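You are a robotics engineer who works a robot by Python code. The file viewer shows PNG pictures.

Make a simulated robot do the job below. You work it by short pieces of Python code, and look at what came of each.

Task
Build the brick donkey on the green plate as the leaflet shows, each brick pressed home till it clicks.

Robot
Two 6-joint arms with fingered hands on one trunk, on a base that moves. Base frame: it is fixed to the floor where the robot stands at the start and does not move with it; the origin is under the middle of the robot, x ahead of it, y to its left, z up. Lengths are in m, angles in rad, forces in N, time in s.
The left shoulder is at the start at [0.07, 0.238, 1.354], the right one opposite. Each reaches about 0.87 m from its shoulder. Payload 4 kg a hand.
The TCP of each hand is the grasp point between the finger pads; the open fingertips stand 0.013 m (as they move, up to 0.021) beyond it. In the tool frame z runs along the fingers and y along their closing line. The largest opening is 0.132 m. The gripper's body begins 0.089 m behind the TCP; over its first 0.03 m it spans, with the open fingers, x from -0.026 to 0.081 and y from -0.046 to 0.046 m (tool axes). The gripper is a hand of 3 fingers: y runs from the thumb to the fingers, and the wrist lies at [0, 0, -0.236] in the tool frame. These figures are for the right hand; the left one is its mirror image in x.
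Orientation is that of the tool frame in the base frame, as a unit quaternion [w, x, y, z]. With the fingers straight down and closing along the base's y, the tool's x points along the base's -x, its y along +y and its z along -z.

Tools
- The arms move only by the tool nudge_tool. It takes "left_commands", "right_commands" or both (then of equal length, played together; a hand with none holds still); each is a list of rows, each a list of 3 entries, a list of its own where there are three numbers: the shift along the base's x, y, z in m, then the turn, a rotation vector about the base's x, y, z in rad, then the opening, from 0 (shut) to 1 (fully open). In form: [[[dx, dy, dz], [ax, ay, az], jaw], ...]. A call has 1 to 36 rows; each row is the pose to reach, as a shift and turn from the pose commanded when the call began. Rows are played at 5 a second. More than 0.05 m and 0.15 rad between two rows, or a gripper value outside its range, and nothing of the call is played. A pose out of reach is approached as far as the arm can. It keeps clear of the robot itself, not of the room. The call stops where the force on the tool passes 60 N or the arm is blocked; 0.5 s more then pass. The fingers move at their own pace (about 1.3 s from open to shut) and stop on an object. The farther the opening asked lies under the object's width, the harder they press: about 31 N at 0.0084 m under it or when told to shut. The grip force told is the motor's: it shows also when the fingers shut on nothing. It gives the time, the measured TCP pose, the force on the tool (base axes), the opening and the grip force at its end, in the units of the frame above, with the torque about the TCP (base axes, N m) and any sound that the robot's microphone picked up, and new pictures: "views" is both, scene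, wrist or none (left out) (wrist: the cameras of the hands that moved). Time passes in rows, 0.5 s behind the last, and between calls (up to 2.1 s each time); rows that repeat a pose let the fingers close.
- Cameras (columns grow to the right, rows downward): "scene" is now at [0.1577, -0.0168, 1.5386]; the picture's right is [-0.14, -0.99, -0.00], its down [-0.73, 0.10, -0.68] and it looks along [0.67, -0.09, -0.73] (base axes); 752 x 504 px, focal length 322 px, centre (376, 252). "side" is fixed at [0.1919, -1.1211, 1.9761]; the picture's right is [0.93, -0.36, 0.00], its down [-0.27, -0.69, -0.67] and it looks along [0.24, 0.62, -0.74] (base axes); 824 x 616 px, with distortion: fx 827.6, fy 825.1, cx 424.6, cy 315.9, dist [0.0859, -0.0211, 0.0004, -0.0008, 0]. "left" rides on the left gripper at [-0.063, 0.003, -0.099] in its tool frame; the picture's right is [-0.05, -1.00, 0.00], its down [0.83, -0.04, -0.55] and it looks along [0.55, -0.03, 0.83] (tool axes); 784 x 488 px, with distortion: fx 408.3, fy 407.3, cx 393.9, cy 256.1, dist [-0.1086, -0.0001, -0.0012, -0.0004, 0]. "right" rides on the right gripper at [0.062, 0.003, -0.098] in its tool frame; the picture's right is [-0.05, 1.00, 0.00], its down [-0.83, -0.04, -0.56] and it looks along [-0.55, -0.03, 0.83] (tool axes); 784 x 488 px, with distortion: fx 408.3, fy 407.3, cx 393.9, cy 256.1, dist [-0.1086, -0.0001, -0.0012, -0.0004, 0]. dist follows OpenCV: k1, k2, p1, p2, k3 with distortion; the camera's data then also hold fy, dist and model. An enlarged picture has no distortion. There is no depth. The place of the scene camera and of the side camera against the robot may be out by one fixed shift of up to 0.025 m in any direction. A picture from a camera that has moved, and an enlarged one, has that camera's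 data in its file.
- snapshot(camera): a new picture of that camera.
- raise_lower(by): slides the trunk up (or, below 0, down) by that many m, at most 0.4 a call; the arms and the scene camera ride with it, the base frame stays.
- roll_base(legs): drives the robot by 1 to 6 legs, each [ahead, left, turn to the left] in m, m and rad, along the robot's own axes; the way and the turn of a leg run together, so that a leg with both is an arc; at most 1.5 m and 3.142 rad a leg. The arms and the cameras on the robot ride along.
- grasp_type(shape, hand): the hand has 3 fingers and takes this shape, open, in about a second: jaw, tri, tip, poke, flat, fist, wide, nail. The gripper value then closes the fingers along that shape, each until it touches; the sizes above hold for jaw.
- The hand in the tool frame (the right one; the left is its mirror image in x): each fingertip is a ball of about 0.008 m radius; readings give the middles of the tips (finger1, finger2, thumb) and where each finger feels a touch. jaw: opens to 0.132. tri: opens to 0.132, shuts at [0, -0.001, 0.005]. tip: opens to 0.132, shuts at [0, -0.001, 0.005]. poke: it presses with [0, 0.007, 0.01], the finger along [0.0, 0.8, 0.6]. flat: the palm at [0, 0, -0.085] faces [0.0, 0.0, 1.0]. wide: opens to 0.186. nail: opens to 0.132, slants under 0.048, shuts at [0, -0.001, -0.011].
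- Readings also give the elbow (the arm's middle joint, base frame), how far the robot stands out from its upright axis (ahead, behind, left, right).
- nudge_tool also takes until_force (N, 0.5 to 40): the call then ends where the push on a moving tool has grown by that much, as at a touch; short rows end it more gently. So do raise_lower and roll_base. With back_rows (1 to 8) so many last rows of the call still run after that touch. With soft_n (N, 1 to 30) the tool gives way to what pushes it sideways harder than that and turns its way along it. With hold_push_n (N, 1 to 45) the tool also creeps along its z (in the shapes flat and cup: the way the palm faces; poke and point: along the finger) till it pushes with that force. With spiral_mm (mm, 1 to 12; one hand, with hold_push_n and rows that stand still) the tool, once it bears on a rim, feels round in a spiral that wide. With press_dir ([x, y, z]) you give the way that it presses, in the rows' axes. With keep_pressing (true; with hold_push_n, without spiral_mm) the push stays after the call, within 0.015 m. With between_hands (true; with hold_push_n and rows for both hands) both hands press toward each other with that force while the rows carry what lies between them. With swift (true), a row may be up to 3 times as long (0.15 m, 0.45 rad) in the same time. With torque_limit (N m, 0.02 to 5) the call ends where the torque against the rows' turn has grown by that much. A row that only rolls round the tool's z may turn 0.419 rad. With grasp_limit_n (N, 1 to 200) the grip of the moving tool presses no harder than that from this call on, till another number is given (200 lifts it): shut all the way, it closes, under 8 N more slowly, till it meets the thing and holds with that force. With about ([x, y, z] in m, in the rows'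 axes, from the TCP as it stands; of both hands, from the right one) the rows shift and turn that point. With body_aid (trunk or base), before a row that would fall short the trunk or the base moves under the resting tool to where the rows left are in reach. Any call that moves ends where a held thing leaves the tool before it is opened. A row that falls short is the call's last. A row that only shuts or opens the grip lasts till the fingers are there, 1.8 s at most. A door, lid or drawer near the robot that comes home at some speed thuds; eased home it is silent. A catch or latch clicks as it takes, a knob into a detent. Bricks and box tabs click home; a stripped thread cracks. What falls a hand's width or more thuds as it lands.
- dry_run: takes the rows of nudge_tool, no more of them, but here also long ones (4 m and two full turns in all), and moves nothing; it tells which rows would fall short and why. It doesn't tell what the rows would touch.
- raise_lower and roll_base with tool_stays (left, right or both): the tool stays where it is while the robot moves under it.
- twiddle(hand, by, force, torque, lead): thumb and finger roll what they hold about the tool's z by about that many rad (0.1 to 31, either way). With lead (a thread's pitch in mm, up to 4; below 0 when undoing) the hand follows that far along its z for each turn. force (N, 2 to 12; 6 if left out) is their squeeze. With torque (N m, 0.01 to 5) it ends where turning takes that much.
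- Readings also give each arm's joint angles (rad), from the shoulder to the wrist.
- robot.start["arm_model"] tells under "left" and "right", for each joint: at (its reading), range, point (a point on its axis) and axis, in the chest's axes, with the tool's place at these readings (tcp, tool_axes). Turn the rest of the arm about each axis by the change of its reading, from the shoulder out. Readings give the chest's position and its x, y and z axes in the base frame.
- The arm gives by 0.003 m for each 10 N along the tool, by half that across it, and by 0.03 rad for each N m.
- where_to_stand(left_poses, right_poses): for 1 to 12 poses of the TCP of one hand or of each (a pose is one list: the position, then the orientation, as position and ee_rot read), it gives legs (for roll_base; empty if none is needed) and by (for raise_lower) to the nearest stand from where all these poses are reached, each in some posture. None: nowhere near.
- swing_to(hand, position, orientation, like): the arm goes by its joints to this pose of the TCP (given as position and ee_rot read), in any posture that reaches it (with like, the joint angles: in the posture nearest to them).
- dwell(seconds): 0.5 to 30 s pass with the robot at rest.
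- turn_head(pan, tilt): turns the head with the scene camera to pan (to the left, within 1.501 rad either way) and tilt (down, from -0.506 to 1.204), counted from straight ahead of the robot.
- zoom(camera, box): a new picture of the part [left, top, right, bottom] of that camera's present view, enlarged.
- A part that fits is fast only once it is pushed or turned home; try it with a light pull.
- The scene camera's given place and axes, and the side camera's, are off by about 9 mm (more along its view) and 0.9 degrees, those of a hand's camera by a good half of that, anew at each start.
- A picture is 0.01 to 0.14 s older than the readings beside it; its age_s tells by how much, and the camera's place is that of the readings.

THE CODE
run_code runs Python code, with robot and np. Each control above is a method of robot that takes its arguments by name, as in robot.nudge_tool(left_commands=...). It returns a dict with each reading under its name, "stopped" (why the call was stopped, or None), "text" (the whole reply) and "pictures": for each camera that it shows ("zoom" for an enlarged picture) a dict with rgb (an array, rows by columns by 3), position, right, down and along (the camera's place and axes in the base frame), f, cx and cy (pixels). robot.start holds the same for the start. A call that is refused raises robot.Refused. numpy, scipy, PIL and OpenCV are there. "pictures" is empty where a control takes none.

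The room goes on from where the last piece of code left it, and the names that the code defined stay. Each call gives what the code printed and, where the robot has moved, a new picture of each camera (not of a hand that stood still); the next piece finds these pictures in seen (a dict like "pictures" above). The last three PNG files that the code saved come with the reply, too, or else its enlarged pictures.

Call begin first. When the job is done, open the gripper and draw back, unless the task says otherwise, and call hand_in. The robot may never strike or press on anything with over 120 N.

Request:
begin()

```text
The code runs in /workdir/runs/start0.
t: 0.0
left_position: [0.5445, 0.2361, 0.8966]
left_ee_rot: [0.0, 0.0, 1.0, 0.0]
left_wrist_force: [0.7, 0.1, 0.6]
left_ft_torque: [-0.02, 0.02, -0.04]
left_finger_gap: 0.1317
left_grip_force: 0.2
left_shape: jaw
left_fingertips: [[-0.0123, 0.074, 0.005], [0.012, 0.0732, 0.0051], [0.0, -0.0747, 0.0045]]
left_joint angles: [0.431, 0.002, 0.0, 1.421, 0.002, -1.85, 1.571]
left_elbow: [0.23, 0.2391, 1.0759]
right_position: [0.2795, -0.806, 0.9808]
right_ee_rot: [-0.001, 0.001, 1.0, 0.0]
right_wrist_force: [-0.6, 0.1, 0.2]
right_ft_torque: [0.0, -0.01, 0.01]
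right_finger_gap: 0.1318
right_grip_force: 0.0
right_shape: jaw
right_fingertips: [[0.0126, 0.0738, 0.0047], [-0.0119, 0.0737, 0.0055], [0.0, -0.0751, 0.0047]]
right_joint angles: [-0.033, 1.347, 0.0, 0.705, -1.691, 1.379, 0.712]
right_elbow: [0.0985, -0.5489, 1.2837]
trunk travel left (down, up): [-0.8, 0.14]
robot x, y, heading: [0.0, 0.0002, -0.001]
stands out: [0.632, 0.235, 0.32, 0.891]
chest position: [0.0026, -0.0023, 1.3543]
chest axes: [[1.0, 0.0, -0.002], [0.0, 1.0, 0.0016], [0.002, -0.0016, 1.0]]
head pan, tilt: [-0.136, 0.82]
at 0 s; pictures: scene, right, left, side
```

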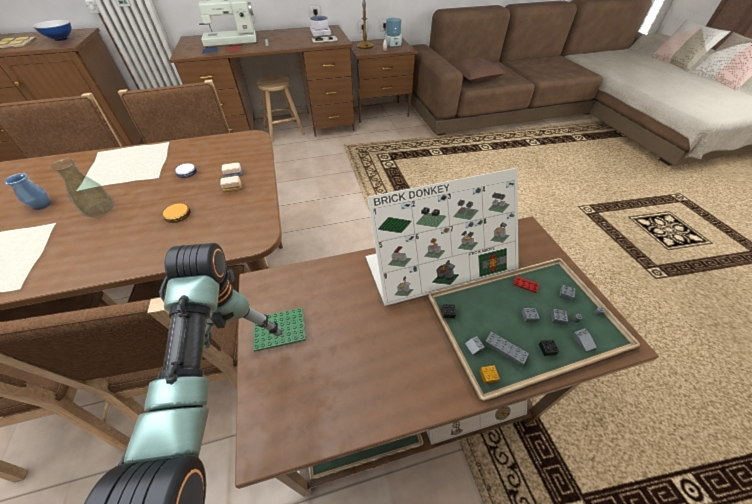

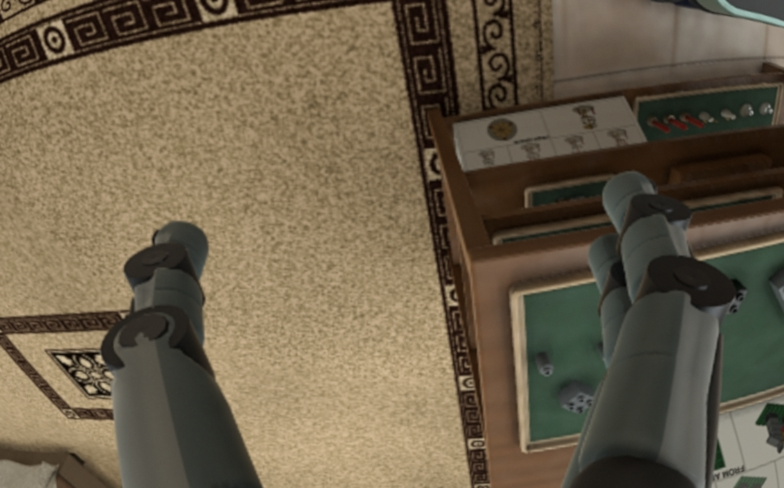

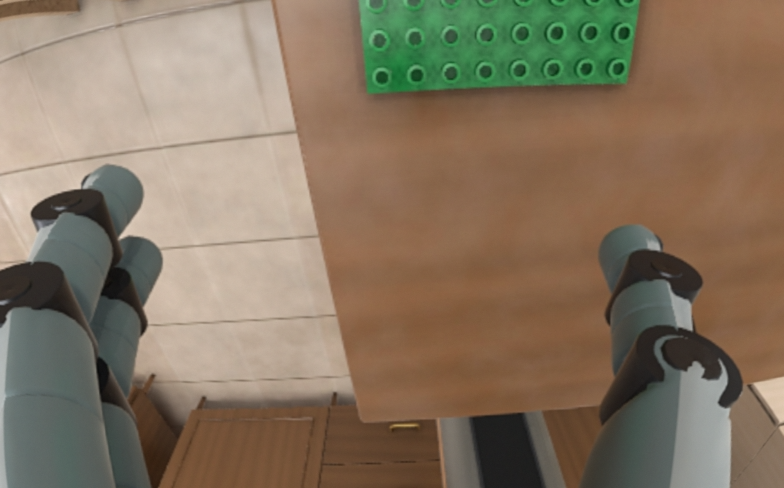

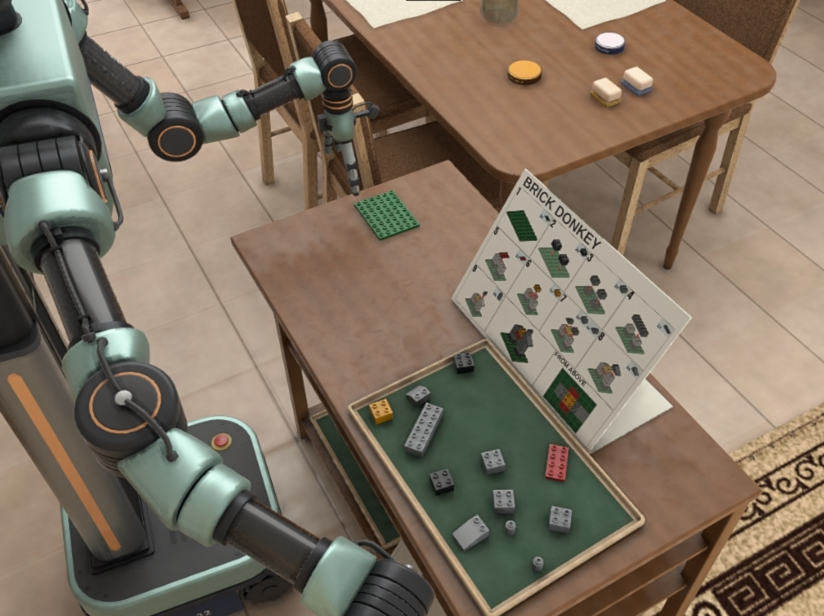

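```python
import numpy as np, cv2
from PIL import Image
def save(p,name):
    Image.fromarray(np.asarray(p['rgb']).astype(np.uint8)).save(name)
r=robot.zoom(camera='scene',box=[360,160,530,310]); save(r['pictures']['zoom'],'a.png'); print(r['text']); print(r['pictures']['zoom']['rgb'].shape)
r=robot.zoom(camera='side',box=[440,160,700,460]); save(r['pictures']['zoom'],'b.png')
r=robot.zoom(camera='scene',box=[420,250,650,410]); save(r['pictures']['zoom'],'c.png')
print(robot.start.keys())
print(robot.start['arm_model'])
```

```text
3.36 times; it has an f, cx and cy of its own
(504, 752, 3)
dict_keys(['stopped', 'text', 't', 'left_position', 'left_ee_rot', 'left_wrist_force', 'left_ft_torque', 'left_finger_gap', 'left_grip_force', 'left_shape', 'left_fingertips', 'left_joint angles', 'left_elbow', 'right_position', 'right_ee_rot', 'right_wrist_force', 'right_ft_torque', 'right_finger_gap', 'right_grip_force', 'right_shape', 'right_fingertips', 'right_joint angles', 'right_elbow', 'trunk travel left (down, up)', 'robot x, y, heading', 'stands out', 'chest position', 'chest axes', 'head pan, tilt', 'pictures', 'arm_model'])
{'left': {'at': [0.4304, 0.0014, 0.0, 1.42052, 0.00157, -1.85005, 1.57027], 'range': [[-1.15192, 2.96706], [-0.40143, 2.56563], [0.0, 0.0], [0.03491, 2.51327], [-2.86234, 2.86234], [-2.00713, 2.00713], [-3.00197, 3.00197]], 'point': [[0.0673, 0.17, 0.0003], [0.0673, 0.2398, 0.0002], [0.1076, 0.2398, -0.0871], [0.2287, 0.2398, -0.2783], [0.334, 0.2399, -0.2789], [0.5401, 0.24, -0.2192], [0.5402, 0.2399, -0.2742]], 'axis': [[0.0, -1.0, 0.0016], [0.908, 0.0007, 0.4191], [0.0, 0.0, 0.0], [0.0006, -1.0, 0.0004], [-0.9604, -0.0006, -0.2785], [0.0001, -1.0, 0.002], [-0.003, 0.002, 1.0]], 'slides': [False, False, False, False, False, False, False], 'tcp': [0.5408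, 0.2396, -0.4555], 'tool_axes': [[-1.0, 0.0005, -0.003], [0.0005, 1.0, -0.002], [0.003, -0.002, -1.0]]}, 'right': {'at': [-0.03386, 1.34774, 0.0, 0.70476, -1.69035, 1.37881, 0.71244], 'range': [[-1.15192, 2.96706], [-0.40143, 2.56563], [0.0, 0.0], [0.03491, 2.51327], [-2.86234, 2.86234], [-2.00713, 2.00713], [-3.00197, 3.00197]], 'point': [[0.0673, -0.1657, 0.0008], [0.0673, -0.2355, 0.001], [0.0666, -0.3293, -0.0202], [0.0949, -0.5482, -0.0704], [0.1368, -0.6422, -0.0928], [0.2746, -0.8016, -0.1331], [0.2747, -0.8017, -0.1881]], 'axis': [[0.0, -1.0, 0.0016], [-0.9995, 0.0001, 0.0318], [0.0, 0.0, 0.0], [0.031, -0.2196, 0.9751], [0.6421, -0.7432, -0.1878], [0.7568, 0.6537, 0.0008], [0.0026, -0.0018, -1.0]], 'slides': [False, False, False, False, False, False, False], 'tcp': [0.2752, -0.802, -0.3695], 'tool_axes': [[-1.0, 0.0001, -0.0026], [0.0001, 1.0, -0.0018], [0.0026, -0.0018, -1.0]]}}
at 0 s; pictures: a.png, b.png, c.png
```

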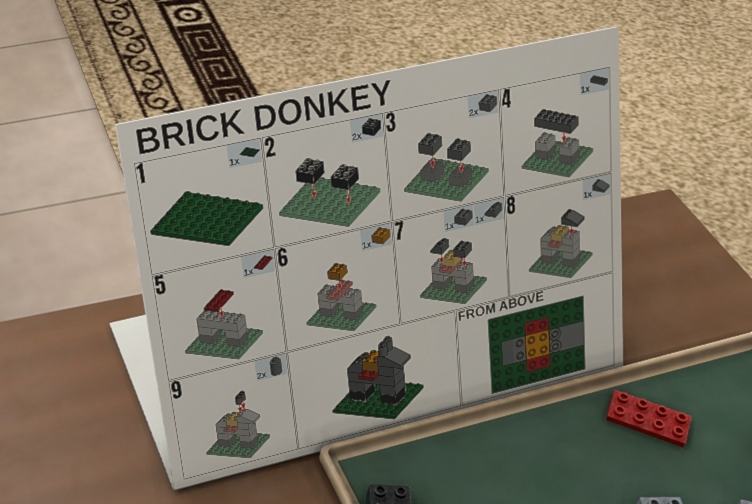

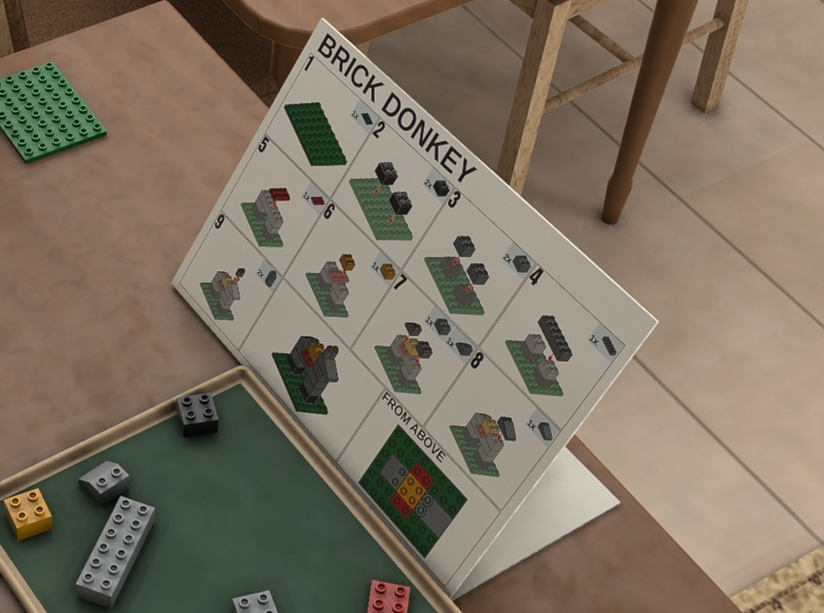

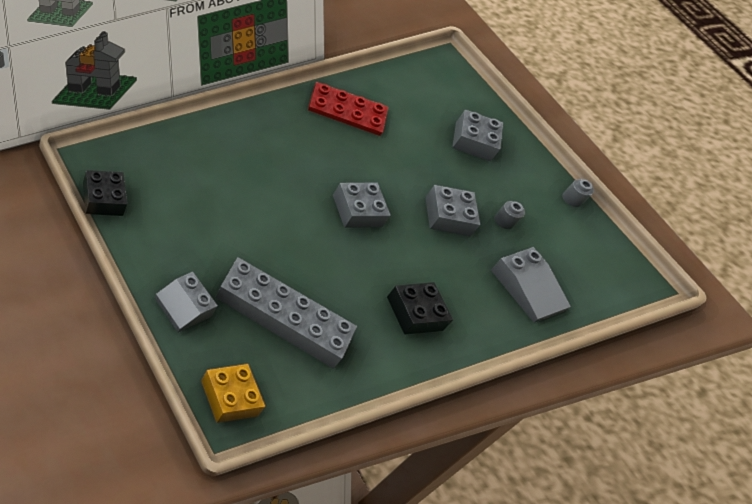

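```python
def zz(cam,box,name,up=2):
    r=robot.zoom(camera=cam,box=box); p=r['pictures']['zoom']
    im=Image.fromarray(np.asarray(p['rgb']).astype(np.uint8))
    im=im.resize((int(im.width*up),int(im.height*up)),Image.LANCZOS); im.save(name); print(r['text']); return p
zz('scene',[370,190,470,257],'a.png')
zz('scene',[430,175,530,242],'b.png')
zz('scene',[420,225,520,292],'c.png')
```

```text
7.52 times; it has an f, cx and cy of its own
7.52 times; it has an f, cx and cy of its own
7.52 times; it has an f, cx and cy of its own
at 0 s; pictures: a.png, b.png, c.png
```

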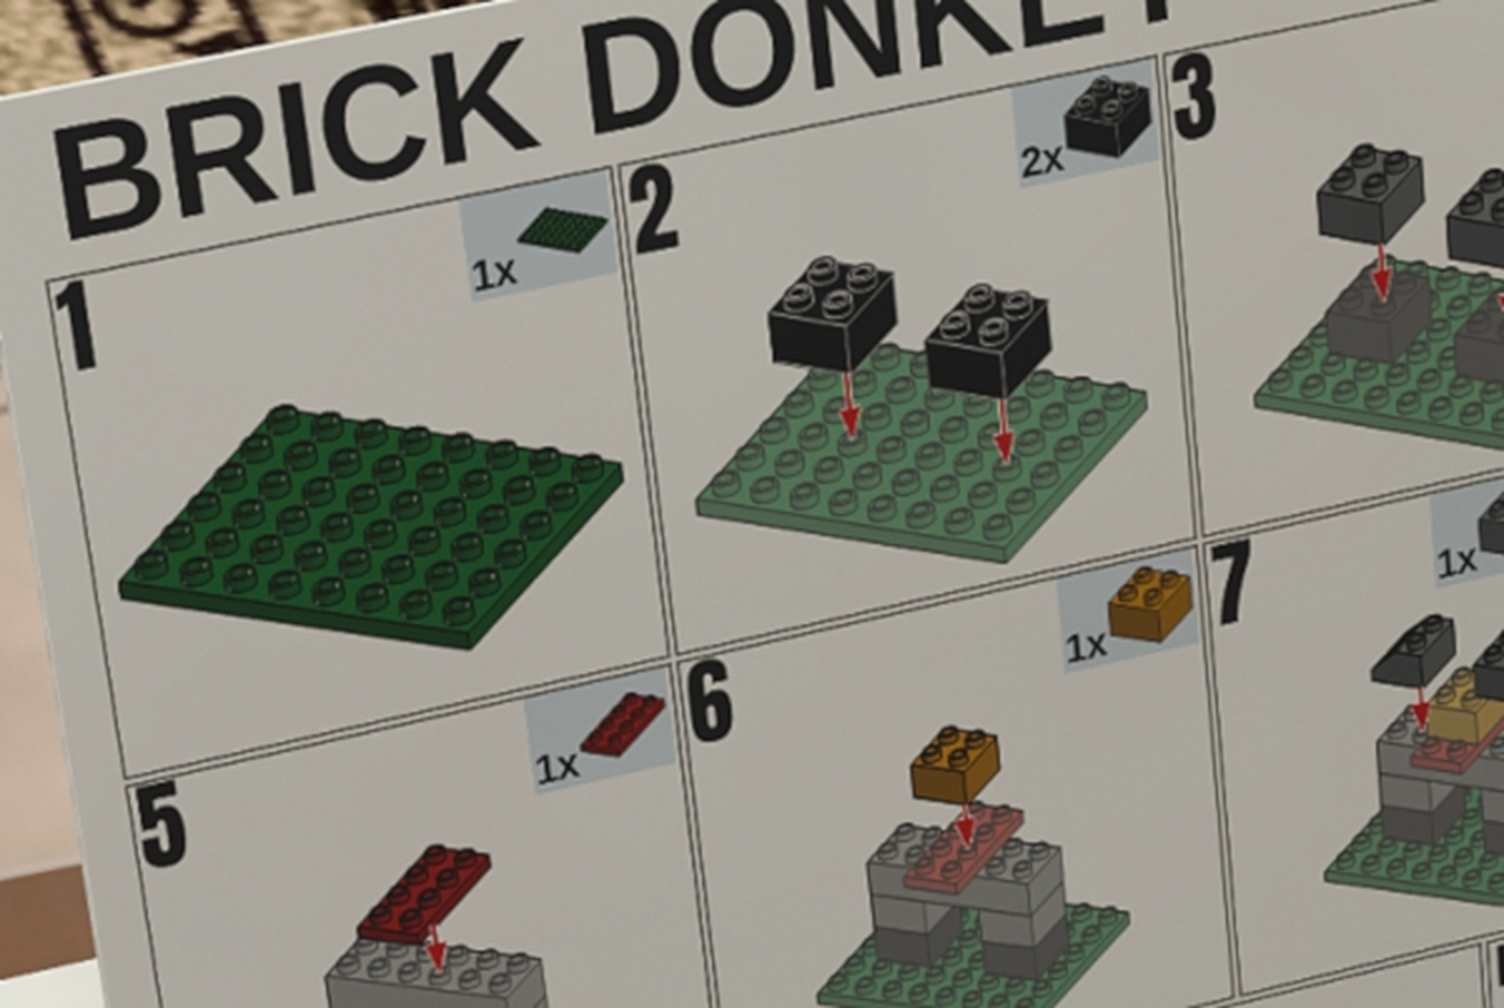

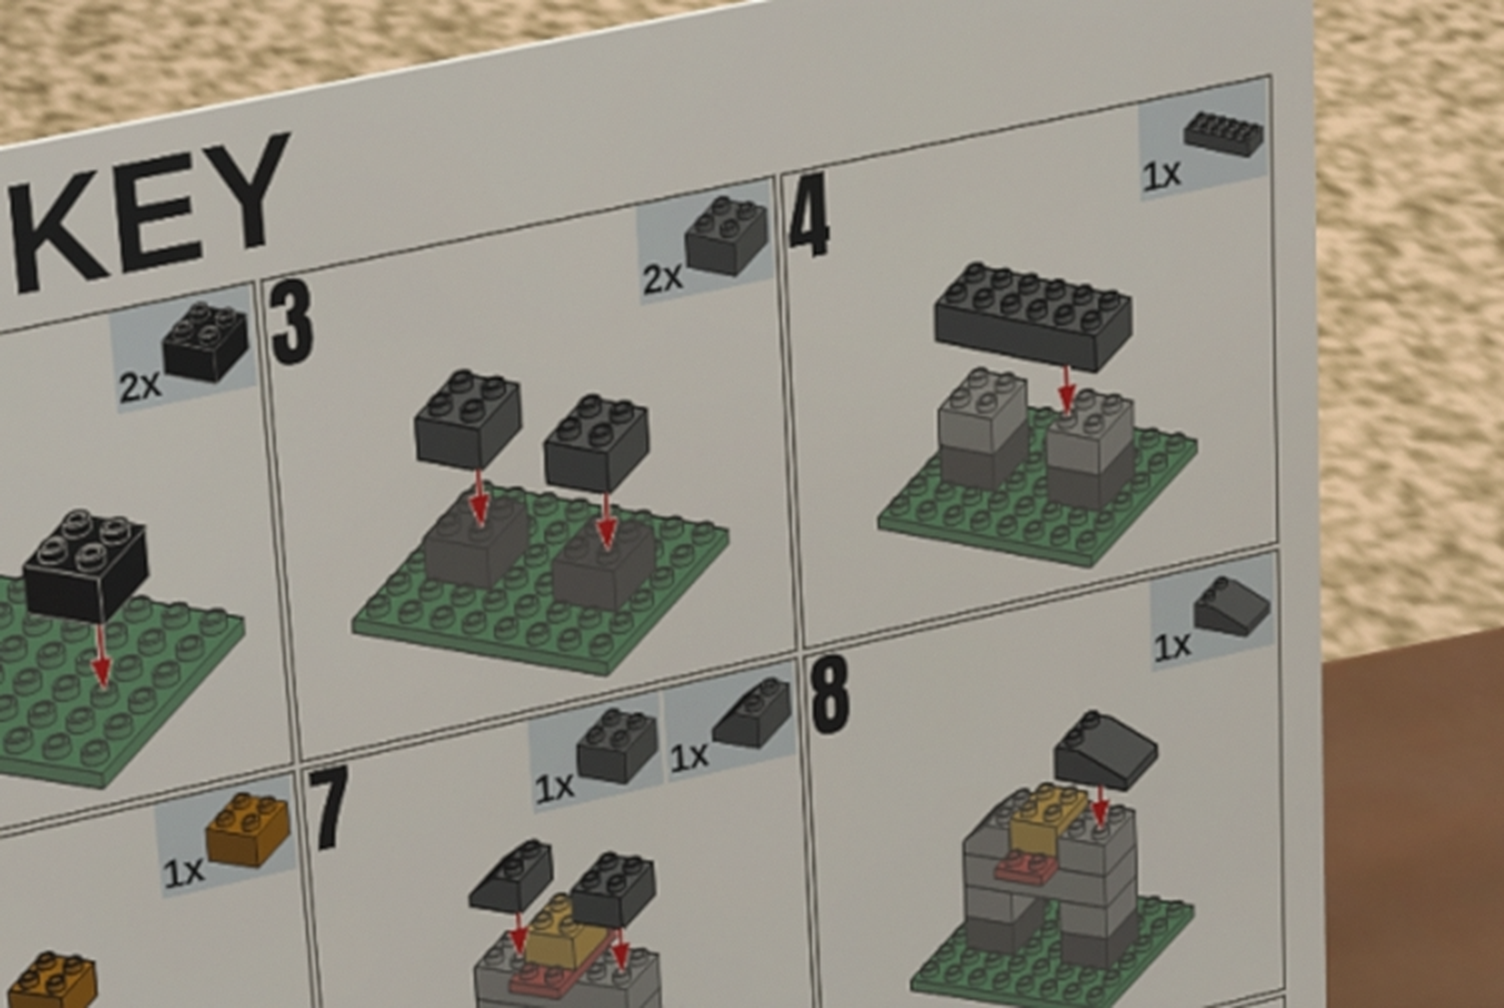

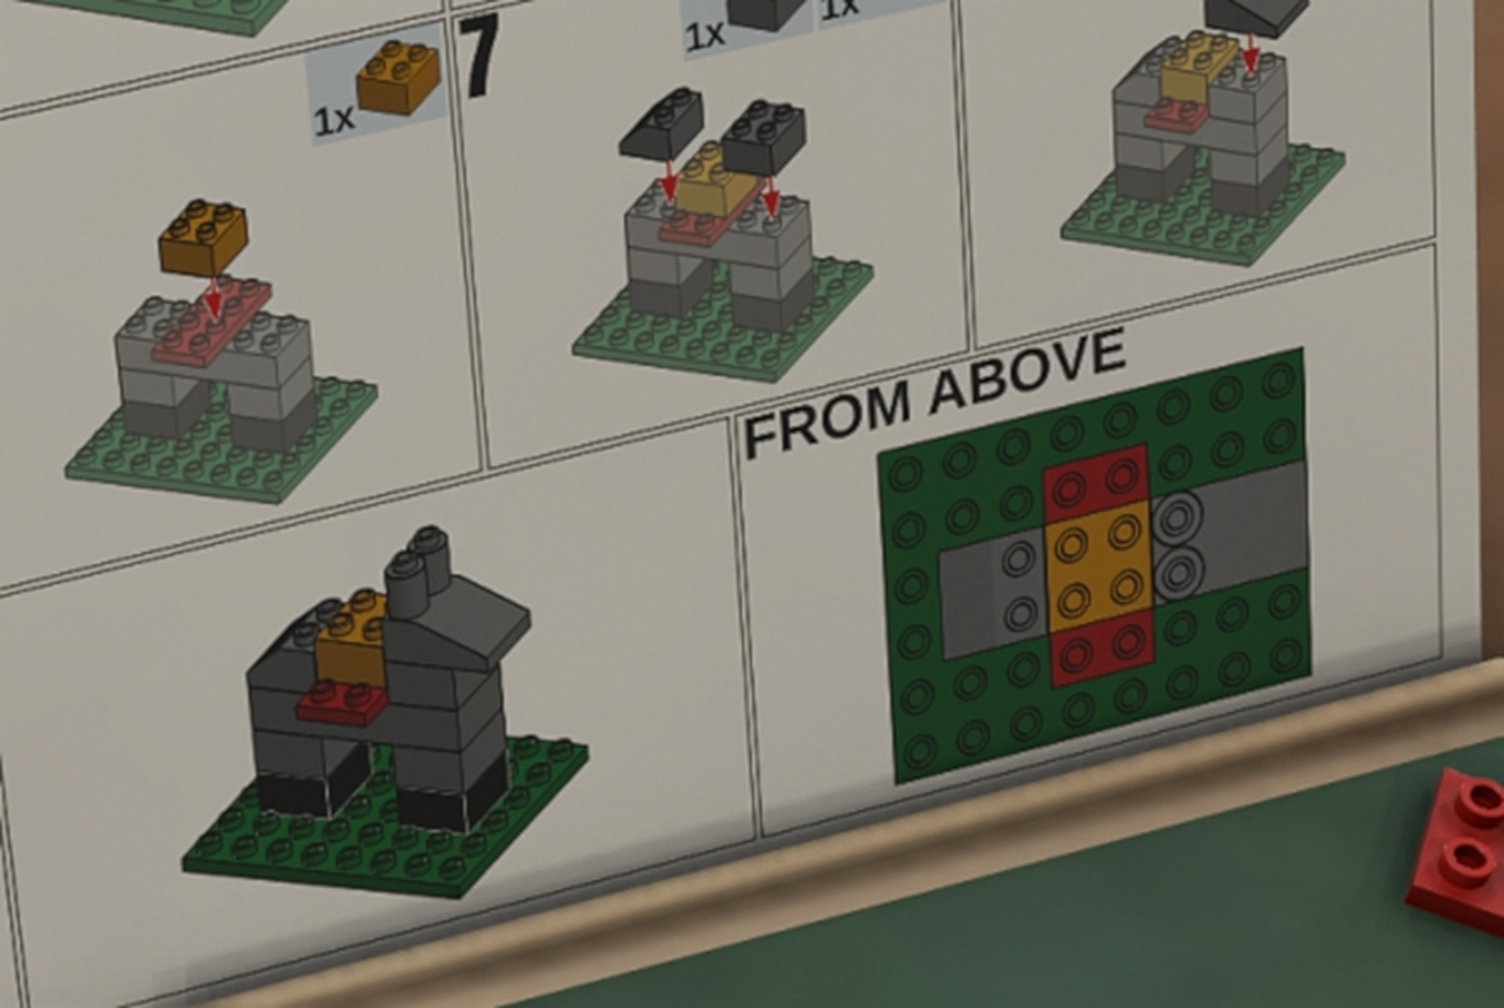

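```python
zz('scene',[372,238,472,305],'a.png')
zz('scene',[235,295,335,362],'b.png',1)
zz('side',[335,170,445,252],'c.png',1)
for k,p in robot.start['pictures'].items():
    print(k,{a:b for a,b in p.items() if a!='rgb'})
```

```text
7.52 times; it has an f, cx and cy of its own
7.52 times; it has an f, cx and cy of its own
7.47 times; it has an f, cx and cy of its own
scene {'position': array([ 0.1577, -0.0168,  1.5386]), 'right': array([-0.1359, -0.9907, -0.0013]), 'down': array([-0.7256,  0.1004, -0.6808]), 'along': array([ 0.6746, -0.0916, -0.7325]), 'f': 322.1, 'cx': 376.0, 'cy': 252.0, 'age_s': 0.039}
right {'position': array([ 0.2178, -0.8028,  1.0788]), 'right': array([0.0525, 0.9986, 0.002 ]), 'down': array([ 0.832 , -0.0449,  0.553 ]), 'along': array([ 0.5523, -0.0275, -0.8332]), 'f': 408.3, 'cx': 393.9, 'cy': 256.1, 'fy': 407.3, 'dist': array([-1.086e-01, -1.000e-04, -1.200e-03, -4.000e-04,  0.000e+00]), 'model': 'radial', 'age_s': 0.038}
left {'position': array([0.6063, 0.2396, 0.9947]), 'right': array([ 0.0531, -0.9986, -0.0017]), 'down': array([-0.8306, -0.0451,  0.5552]), 'along': array([-0.5545, -0.028 , -0.8317]), 'f': 408.3, 'cx': 393.9, 'cy': 256.1, 'fy': 407.3, 'dist': array([-1.086e-01, -1.000e-04, -1.200e-03, -4.000e-04,  0.000e+00]), 'model': 'radial', 'age_s': 0.032}
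side {'position': array([ 0.1919, -1.1211,  1.9761]), 'right': array([ 0.9317, -0.3633,  0.    ]), 'down': array([-0.27  , -0.6926, -0.6689]), 'along': array([ 0.243 ,  0.6232, -0.7434]), 'f': 827.6, 'cx': 424.6, 'cy': 315.9, 'fy': 825.1, 'dist': array([ 0.0859, -0.0211,  0.0004, -0.0008,  0.    ]), 'model': 'radial', 'age_s': 0.033}
at 0 s; pictures: a.png, b.png, c.png
```

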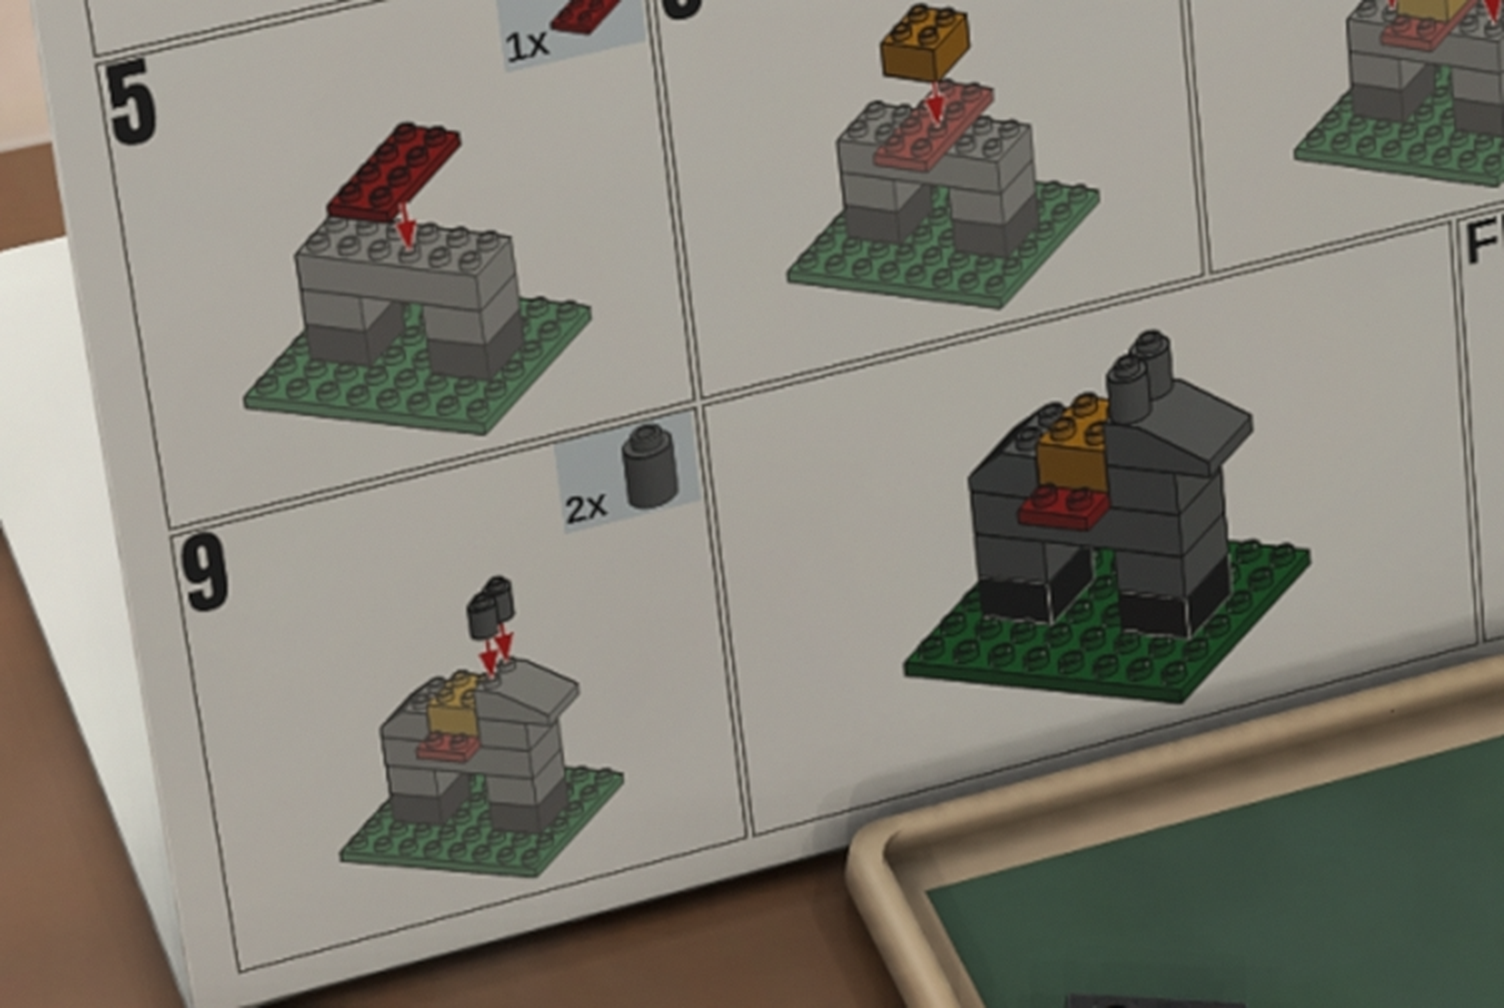

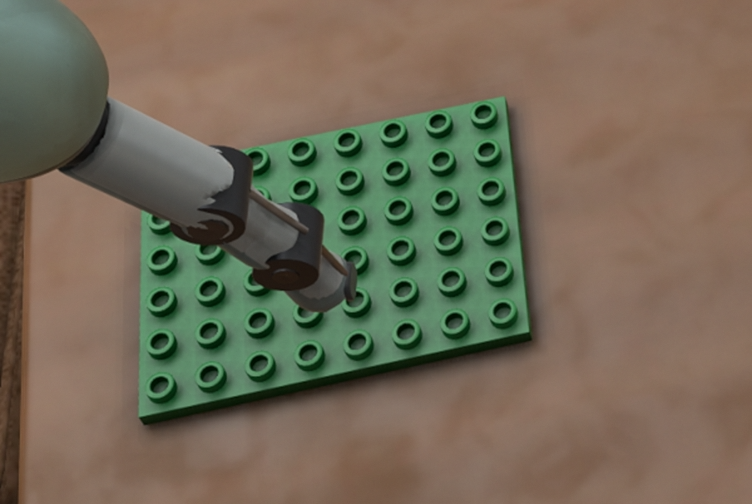

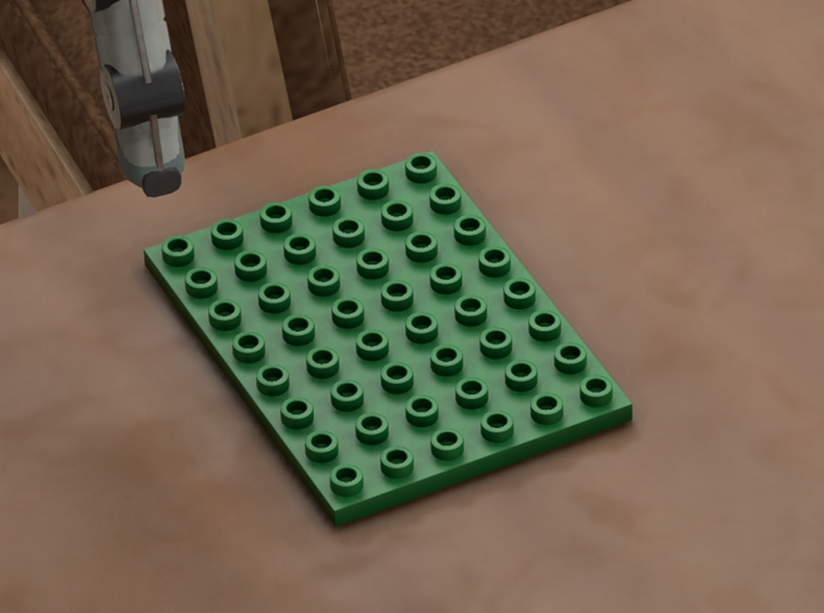

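```python
from scipy.spatial.transform import Rotation as Rot
from scipy.optimize import least_squares
np.set_printoptions(precision=4,suppress=True,linewidth=150)
def Kd(p):
    K=np.array([[p['f'],0,p['cx']],[0,p.get('fy',p['f']),p['cy']],[0,0,1.]])
    d=np.array(p.get('dist',np.zeros(5)),float) if p.get('dist',None) is not None else np.zeros(5)
    return K,d
def camR(p): return np.array([p['right'],p['down'],p['along']],float).T
def ray(p,uv):
    K,d=Kd(p); n=cv2.undistortPoints(np.array(uv,float).reshape(-1,1,2),K,d).reshape(-1,2)
    v=np.c_[n,np.ones(len(n))]@camR(p).T
    return v/np.linalg.norm(v,axis=1,keepdims=True)
def onz(p,uv,z):
    v=ray(p,uv); o=np.array(p['position']); return o+v*((z-o[2])/v[:,2])[:,None]
def proj(p,X):
    K,d=Kd(p); Xc=(np.array(X,float).reshape(-1,3)-p['position'])@camR(p)
    return cv2.projectPoints(Xc,np.zeros(3),np.zeros(3),K,d)[0].reshape(-1,2)
def tri(ps,uvs):
    A=np.zeros((3,3));b=np.zeros(3)
    for p,uv in zip(ps,uvs):
        v=ray(p,uv)[0];M=np.eye(3)-np.outer(v,v);A+=M;b+=M@p['position']
    X=np.linalg.solve(A,b)
    res=[np.linalg.norm(np.cross(X-p['position'],ray(p,uv)[0])) for p,uv in zip(ps,uvs)]
    return X,np.round(res,4)
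S=robot.start['pictures']['scene'];D=robot.start['pictures']['side'];L=robot.start['pictures']['left']
zs=robot.zoom(camera='scene',box=[235,295,335,362])['pictures']['zoom']
zd=robot.zoom(camera='side',box=[335,170,445,252])['pictures']['zoom']
print('plate corners')
for a,b in [((139,417),(144,250)),((530,332),(335,513)),((505,97),(632,405))]:
    print(tri([zs,zd],[a,b]))
print(tri([zs,L],[(139,417),(368,94)]),tri([zs,L],[(530,332),(627,83)]))
pts={'blk1':((448,309),(463,359)),'yel':((489,372),(380,408)),'slope2':((475,343),(419,393)),'long':((507,346),(423,427)),'blk2':((548,345),(441,478)),'g1':((531,313),(493,459)),'g2':((560,314),(503,498)),'g3':((567,290),(560,516)),'red':((526,284),(556,461)),'sl3':((584,337),(471,529)),'r1':((579,316),(510,523)),'r2':((600,309),(538,560)),
'trayNL':((481,399),(351,406)),'trayFL':((430,294),(487,341)),'trayFR':((561,259),(643,520)),'trayNR':((636,346),(490,612)),'tabNL':((237,486),(232,238)),'tabFL':((240,274),(448,160)),'tabFR':((531,218),(758,488)),'leafTL':((367,196),(527,170)),'leafTR':((518,169),(690,318)),'leafBL':((384,305),(452,299)),'leafBR':((519,271),(590,454))}
for k,(a,b) in pts.items(): print(k,*tri([S,D],[a,b]))
```

```text
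plate corners
(array([0.5551, 0.2323, 0.7966]), array([0.0007, 0.0007]))
(array([0.57  , 0.107 , 0.7945]), array([0.0001, 0.0001]))
(array([0.6631, 0.1165, 0.797 ]), array([0.0003, 0.0003]))
(array([0.5635, 0.2447, 0.779 ]), array([0.0065, 0.0065])) (array([0.5786, 0.1122, 0.7747]), array([0.003, 0.003]))
blk1 [ 0.5982 -0.2684  0.8115] [0.0008 0.0008]
yel [ 0.423  -0.3141  0.8084] [0.0013 0.0013]
slope2 [ 0.4975 -0.3076  0.8068] [0.0013 0.0013]
long [ 0.477  -0.3798  0.8116] [0.0012 0.0012]
blk2 [ 0.4679 -0.4808  0.8095] [0.0022 0.0022]
g1 [ 0.559  -0.4803  0.8115] [0.003 0.003]
g2 [ 0.5437 -0.5519  0.8143] [0.0025 0.0025]
g3 [ 0.6129 -0.6113  0.814 ] [0.0021 0.0021]
red [ 0.6567 -0.5161  0.8027] [0.0029 0.0029]
sl3 [ 0.4766 -0.58    0.8095] [0.0029 0.0029]
r1 [ 0.5327 -0.5961  0.8163] [0.0047 0.0047]
r2 [ 0.546  -0.6642  0.8147] [0.0048 0.0048]
trayNL [ 0.377  -0.2807  0.7913] [0.0049 0.0049]
trayFL [ 0.6603 -0.2367  0.7998] [0.0013 0.0013]
trayFR [ 0.7293 -0.6606  0.8081] [0.0036 0.0036]
trayNR [ 0.4477 -0.7034  0.7972] [0.0086 0.0086]
tabNL [0.2849 0.2359 0.7803] [0.0002 0.0002]
tabFL [0.8046 0.2994 0.7982] [0.0018 0.0018]
tabFR [ 0.936  -0.6704  0.7932] [0.0038 0.0038]
leafTL [ 0.7943 -0.082   1.0502] [0.0021 0.0021]
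leafTR [ 0.8553 -0.4976  1.0556] [0.002 0.002]
leafBL [ 0.646  -0.1051  0.7908] [0.0003 0.0003]
leafBR [ 0.7144 -0.5224  0.7959] [0.0064 0.0064]
at 0 s; pictures: 011_zoom.png, 012_zoom.png
```

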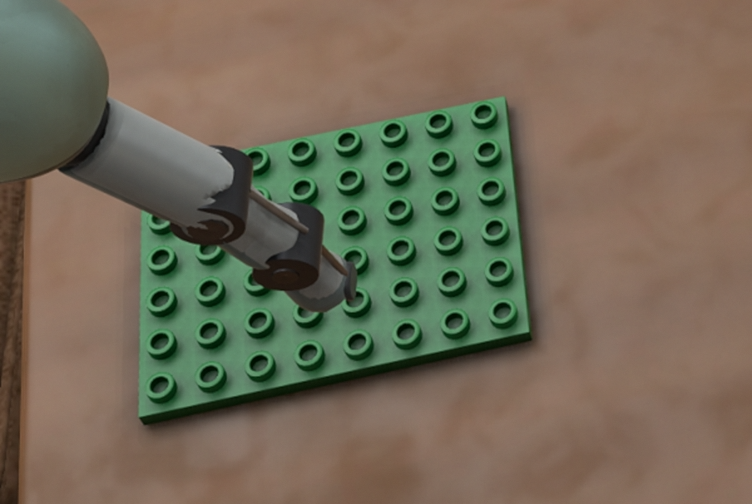

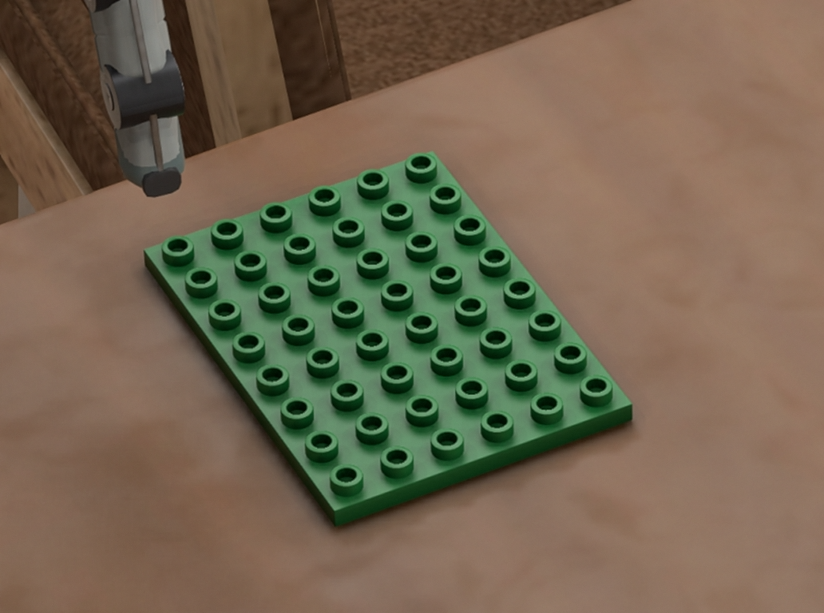

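```python
def Rdown(yaw):  # fingers down, tool y along base y turned by yaw
    return Rot.from_euler('z',yaw).as_matrix()@np.diag([-1.,1,-1])
def q_of(R):
    x,y,z,w=Rot.from_matrix(R).as_quat(); return [float(w),float(x),float(y),float(z)]
def R_of(q): return Rot.from_quat([q[1],q[2],q[3],q[0]]).as_matrix()
def pose(p,yaw): return [float(a) for a in p]+q_of(Rdown(yaw))
P=[pose([0.615,0.18,0.80],np.pi/2),pose([0.615,0.18,0.97],np.pi/2),pose([0.546,-0.664,0.80],0),pose([0.657,-0.516,0.80],0),pose([0.423,-0.314,0.80],0),pose([0.613,-0.611,0.9],0)]
print(robot.where_to_stand(right_poses=P)['text'])
print(robot.where_to_stand(left_poses=P)['text'])
print(robot.where_to_stand(right_poses=P[2:])['text'])
print(robot.where_to_stand(right_poses=P[:2])['text'])
print(robot.where_to_stand(left_poses=P[:2])['text'])
zz('side',[40,380,400,616],'a.png',1)
```

```text
legs: None
by: None
legs: [[0.075, -0.15, 0.0], [0.0, 0.0, -1.571]]
by: 0.0
legs: [[0.075, -0.075, 0.0], [0.0, 0.0, 0.262]]
by: -0.1
legs: [[0.0, 0.0, 1.047]]
by: -0.1
legs: [[0.0, 0.0, -0.524]]
by: -0.1
2.33 times; it has an f, cx and cy of its own
at 0 s; pictures: scene, side, a.png
```

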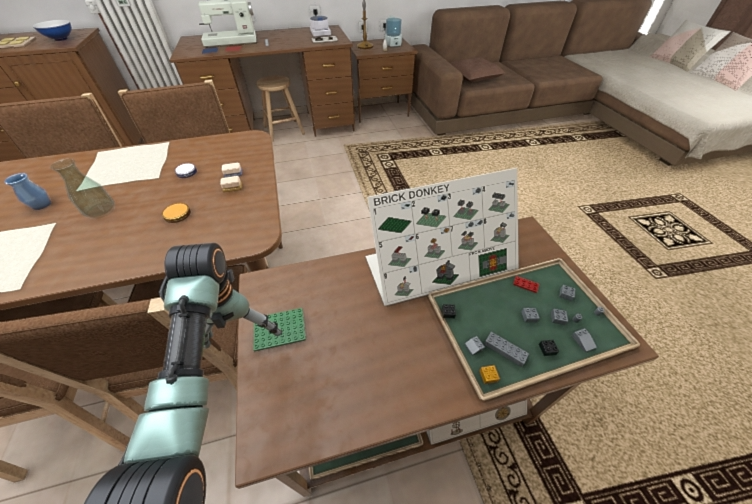

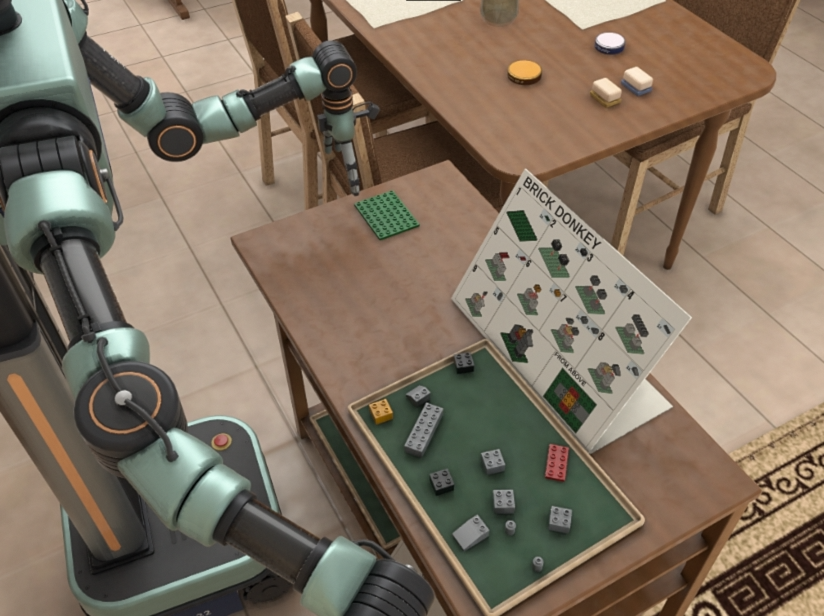

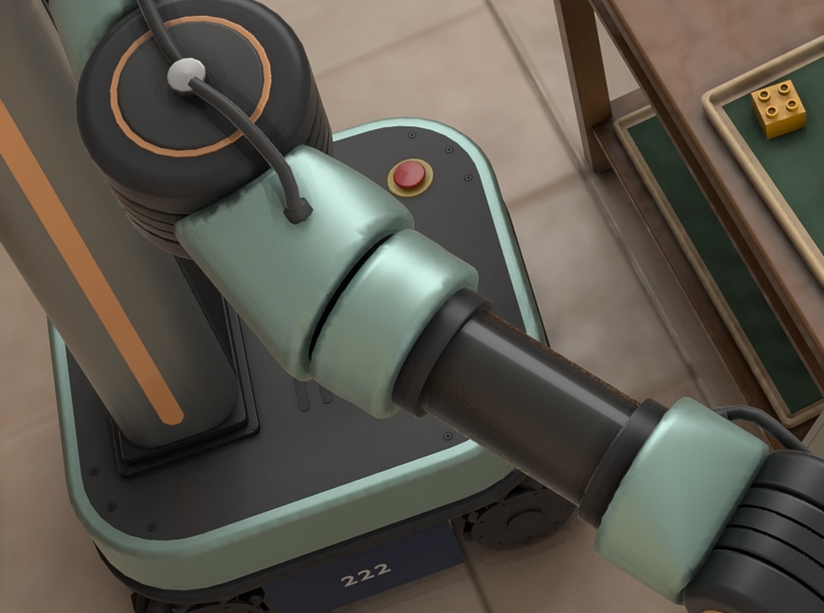

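```python
AM=robot.start['arm_model']
def fk(h,q):
    m=AM[h];R=np.eye(3);t=np.zeros(3);pts=[]
    for i in range(7):
        a=np.array(m['axis'][i]);p=np.array(m['point'][i]);pts.append(R@p+t)
        if np.linalg.norm(a)<.5: continue
        Ri=Rot.from_rotvec(a/np.linalg.norm(a)*(q[i]-m['at'][i])).as_matrix()
        t=R@(p-Ri@p)+t;R=R@Ri
    return R@np.array(m['tcp'])+t,R@np.array(m['tool_axes']).T,pts
def ik(h,p,R,q0=None):
    m=AM[h];idx=[0,1,3,4,5,6];q0=np.array(m['at'] if q0 is None else q0,float)
    lo=np.array(m['range'])[idx,0];hi=np.array(m['range'])[idx,1]
    def f(x):
        q=q0.copy();q[idx]=x;a,b,_=fk(h,q);return np.r_[a-p,0.2*Rot.from_matrix(b@R.T).as_rotvec()]
    s=least_squares(f,np.clip(q0[idx],lo+1e-4,hi-1e-4),bounds=(lo,hi));q=q0.copy();q[idx]=s.x
    return q,np.linalg.norm(s.fun)
for zc in [1.354,1.40,1.30]:
  print('chest z',zc)
  for p in [(0.615,0.18,0.79),(0.615,0.18,0.88),(0.615,0.18,0.95),(0.56,0.24,0.79),(0.56,0.24,0.95),(0.42,0.24,0.79),(0.42,0.24,0.9),(0.5,0.1,0.79),(0.5,0.4,0.79)]:
    q,e=ik('left',np.array(p)-[0,0,zc],Rdown(-1.45));print(p,q.round(2),round(e,4))
```

```text
chest z 1.354
(0.615, 0.18, 0.79) [ 0.93 -0.09  0.    0.19 -0.06 -1.12  0.22] 0.0016
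(0.615, 0.18, 0.88) [ 0.72 -0.11  0.    0.89 -0.08 -1.61  0.19] 0.0
(0.615, 0.18, 0.95) [ 0.73 -0.12  0.    1.08 -0.09 -1.82  0.18] 0.0
(0.56, 0.24, 0.79) [ 0.51  0.    0.    0.96 -0.   -1.47  0.12] 0.0
(0.56, 0.24, 0.95) [ 0.53  0.    0.    1.42 -0.   -1.96  0.12] 0.0
(0.42, 0.24, 0.79) [ 0.02  0.    0.    1.62  0.   -1.64  0.12] 0.0
(0.42, 0.24, 0.9) [ 0.07  0.    0.    1.92  0.   -1.99  0.12] 0.0
(0.5, 0.1, 0.79) [ 0.31 -0.3   0.    1.19 -0.29 -1.52  0.23] 0.0
(0.5, 0.4, 0.79) [ 0.32  0.34  0.    1.15  0.32 -1.5  -0.02] 0.0
chest z 1.4
(0.615, 0.18, 0.79) [ 0.86 -0.09  0.    0.19 -0.07 -0.99  0.22] 0.0196
(0.615, 0.18, 0.88) [ 0.75 -0.1   0.    0.68 -0.08 -1.44  0.2 ] 0.0
(0.615, 0.18, 0.95) [ 0.71 -0.11  0.    0.97 -0.09 -1.69  0.19] 0.0
(0.56, 0.24, 0.79) [ 0.58  0.    0.    0.69 -0.   -1.27  0.12] 0.0
(0.56, 0.24, 0.95) [ 0.5   0.    0.    1.33 -0.   -1.83  0.12] 0.0
(0.42, 0.24, 0.79) [ 0.03  0.    0.    1.46  0.   -1.49  0.12] 0.0
(0.42, 0.24, 0.9) [ 0.03  0.    0.    1.81  0.   -1.84  0.12] 0.0
(0.5, 0.1, 0.79) [ 0.35 -0.27  0.    0.99 -0.26 -1.36  0.27] 0.0
(0.5, 0.4, 0.79) [ 0.37  0.31  0.    0.94  0.29 -1.34 -0.06] 0.0
chest z 1.3
(0.615, 0.18, 0.79) [ 0.74 -0.1   0.    0.73 -0.08 -1.48  0.2 ] 0.0
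(0.615, 0.18, 0.88) [ 0.72 -0.12  0.    1.05 -0.09 -1.77  0.18] 0.0
(0.615, 0.18, 0.95) [ 0.78 -0.13  0.    1.17 -0.1  -1.96  0.17] 0.0
(0.56, 0.24, 0.79) [ 0.48  0.    0.    1.17 -0.   -1.65  0.12] 0.0
(0.56, 0.24, 0.95) [ 0.56  0.    0.    1.52 -0.   -2.01  0.12] 0.0223
(0.42, 0.24, 0.79) [ 0.03  0.    0.    1.78  0.   -1.81  0.12] 0.0
(0.42, 0.24, 0.9) [ 0.04  0.    0.    2.08  0.   -2.01  0.12] 0.0268
(0.5, 0.1, 0.79) [ 0.3  -0.34  0.    1.37 -0.33 -1.68  0.19] 0.0
(0.5, 0.4, 0.79) [ 0.31  0.39  0.    1.33  0.37 -1.66  0.03] 0.0
at 0 s; pictures: none, as the robot has not moved
```

```python
r=robot.turn_head(pan=-1.5,tilt=0.8); save(r['pictures']['scene'],'a.png')
r=robot.turn_head(pan=1.3,tilt=0.9); save(r['pictures']['scene'],'b.png')
r=robot.turn_head(pan=0,tilt=1.2); save(r['pictures']['scene'],'c.png')
print(r['text'])
for uv in [(262,440),(280,540),(70,590),(60,500)]:
    print(onz(D,uv,0.3))
```

```text
t: 6.7
left_position: [0.5446, 0.2363, 0.8968]
left_ee_rot: [0.0, 0.0, 1.0, 0.0]
left_wrist_force: [0.9, -0.9, 0.7]
left_ft_torque: [-0.02, 0.0, -0.02]
left_finger_gap: 0.1317
left_grip_force: 0.1
left_shape: jaw
left_fingertips: [[-0.0123, 0.074, 0.005], [0.012, 0.0732, 0.0051], [0.0, -0.0747, 0.0045]]
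left_joint angles: [0.431, 0.002, 0.0, 1.419, 0.0, -1.852, 1.569]
left_elbow: [0.23, 0.2391, 1.0759]
right_position: [0.2793, -0.8057, 0.981]
right_ee_rot: [-0.002, 0.001, 1.0, 0.0]
right_wrist_force: [0.4, 0.7, -0.5]
right_ft_torque: [0.02, -0.01, -0.02]
right_finger_gap: 0.1318
right_grip_force: 0.0
right_shape: jaw
right_fingertips: [[0.0126, 0.0738, 0.0047], [-0.0119, 0.0737, 0.0055], [0.0, -0.0751, 0.0047]]
right_joint angles: [-0.035, 1.349, 0.0, 0.707, -1.689, 1.381, 0.714]
right_elbow: [0.0977, -0.5499, 1.2816]
trunk travel left (down, up): [-0.8, 0.14]
robot x, y, heading: [0.0, 0.0002, -0.001]
stands out: [0.632, 0.235, 0.32, 0.89]
chest position: [0.0027, -0.0023, 1.3543]
chest axes: [[1.0, 0.0, -0.002], [0.0, 1.0, 0.0016], [0.002, -0.0016, 1.0]]
head pan, tilt: [0.002, 1.201]
[[0.2329 0.0525 0.3   ]]
[[ 0.2084 -0.2141  0.3   ]]
[[-0.2173 -0.1605  0.3   ]]
[[-0.2195  0.0631  0.3   ]]
at 7 s; pictures: scene, side, a.png, b.png, c.png
```

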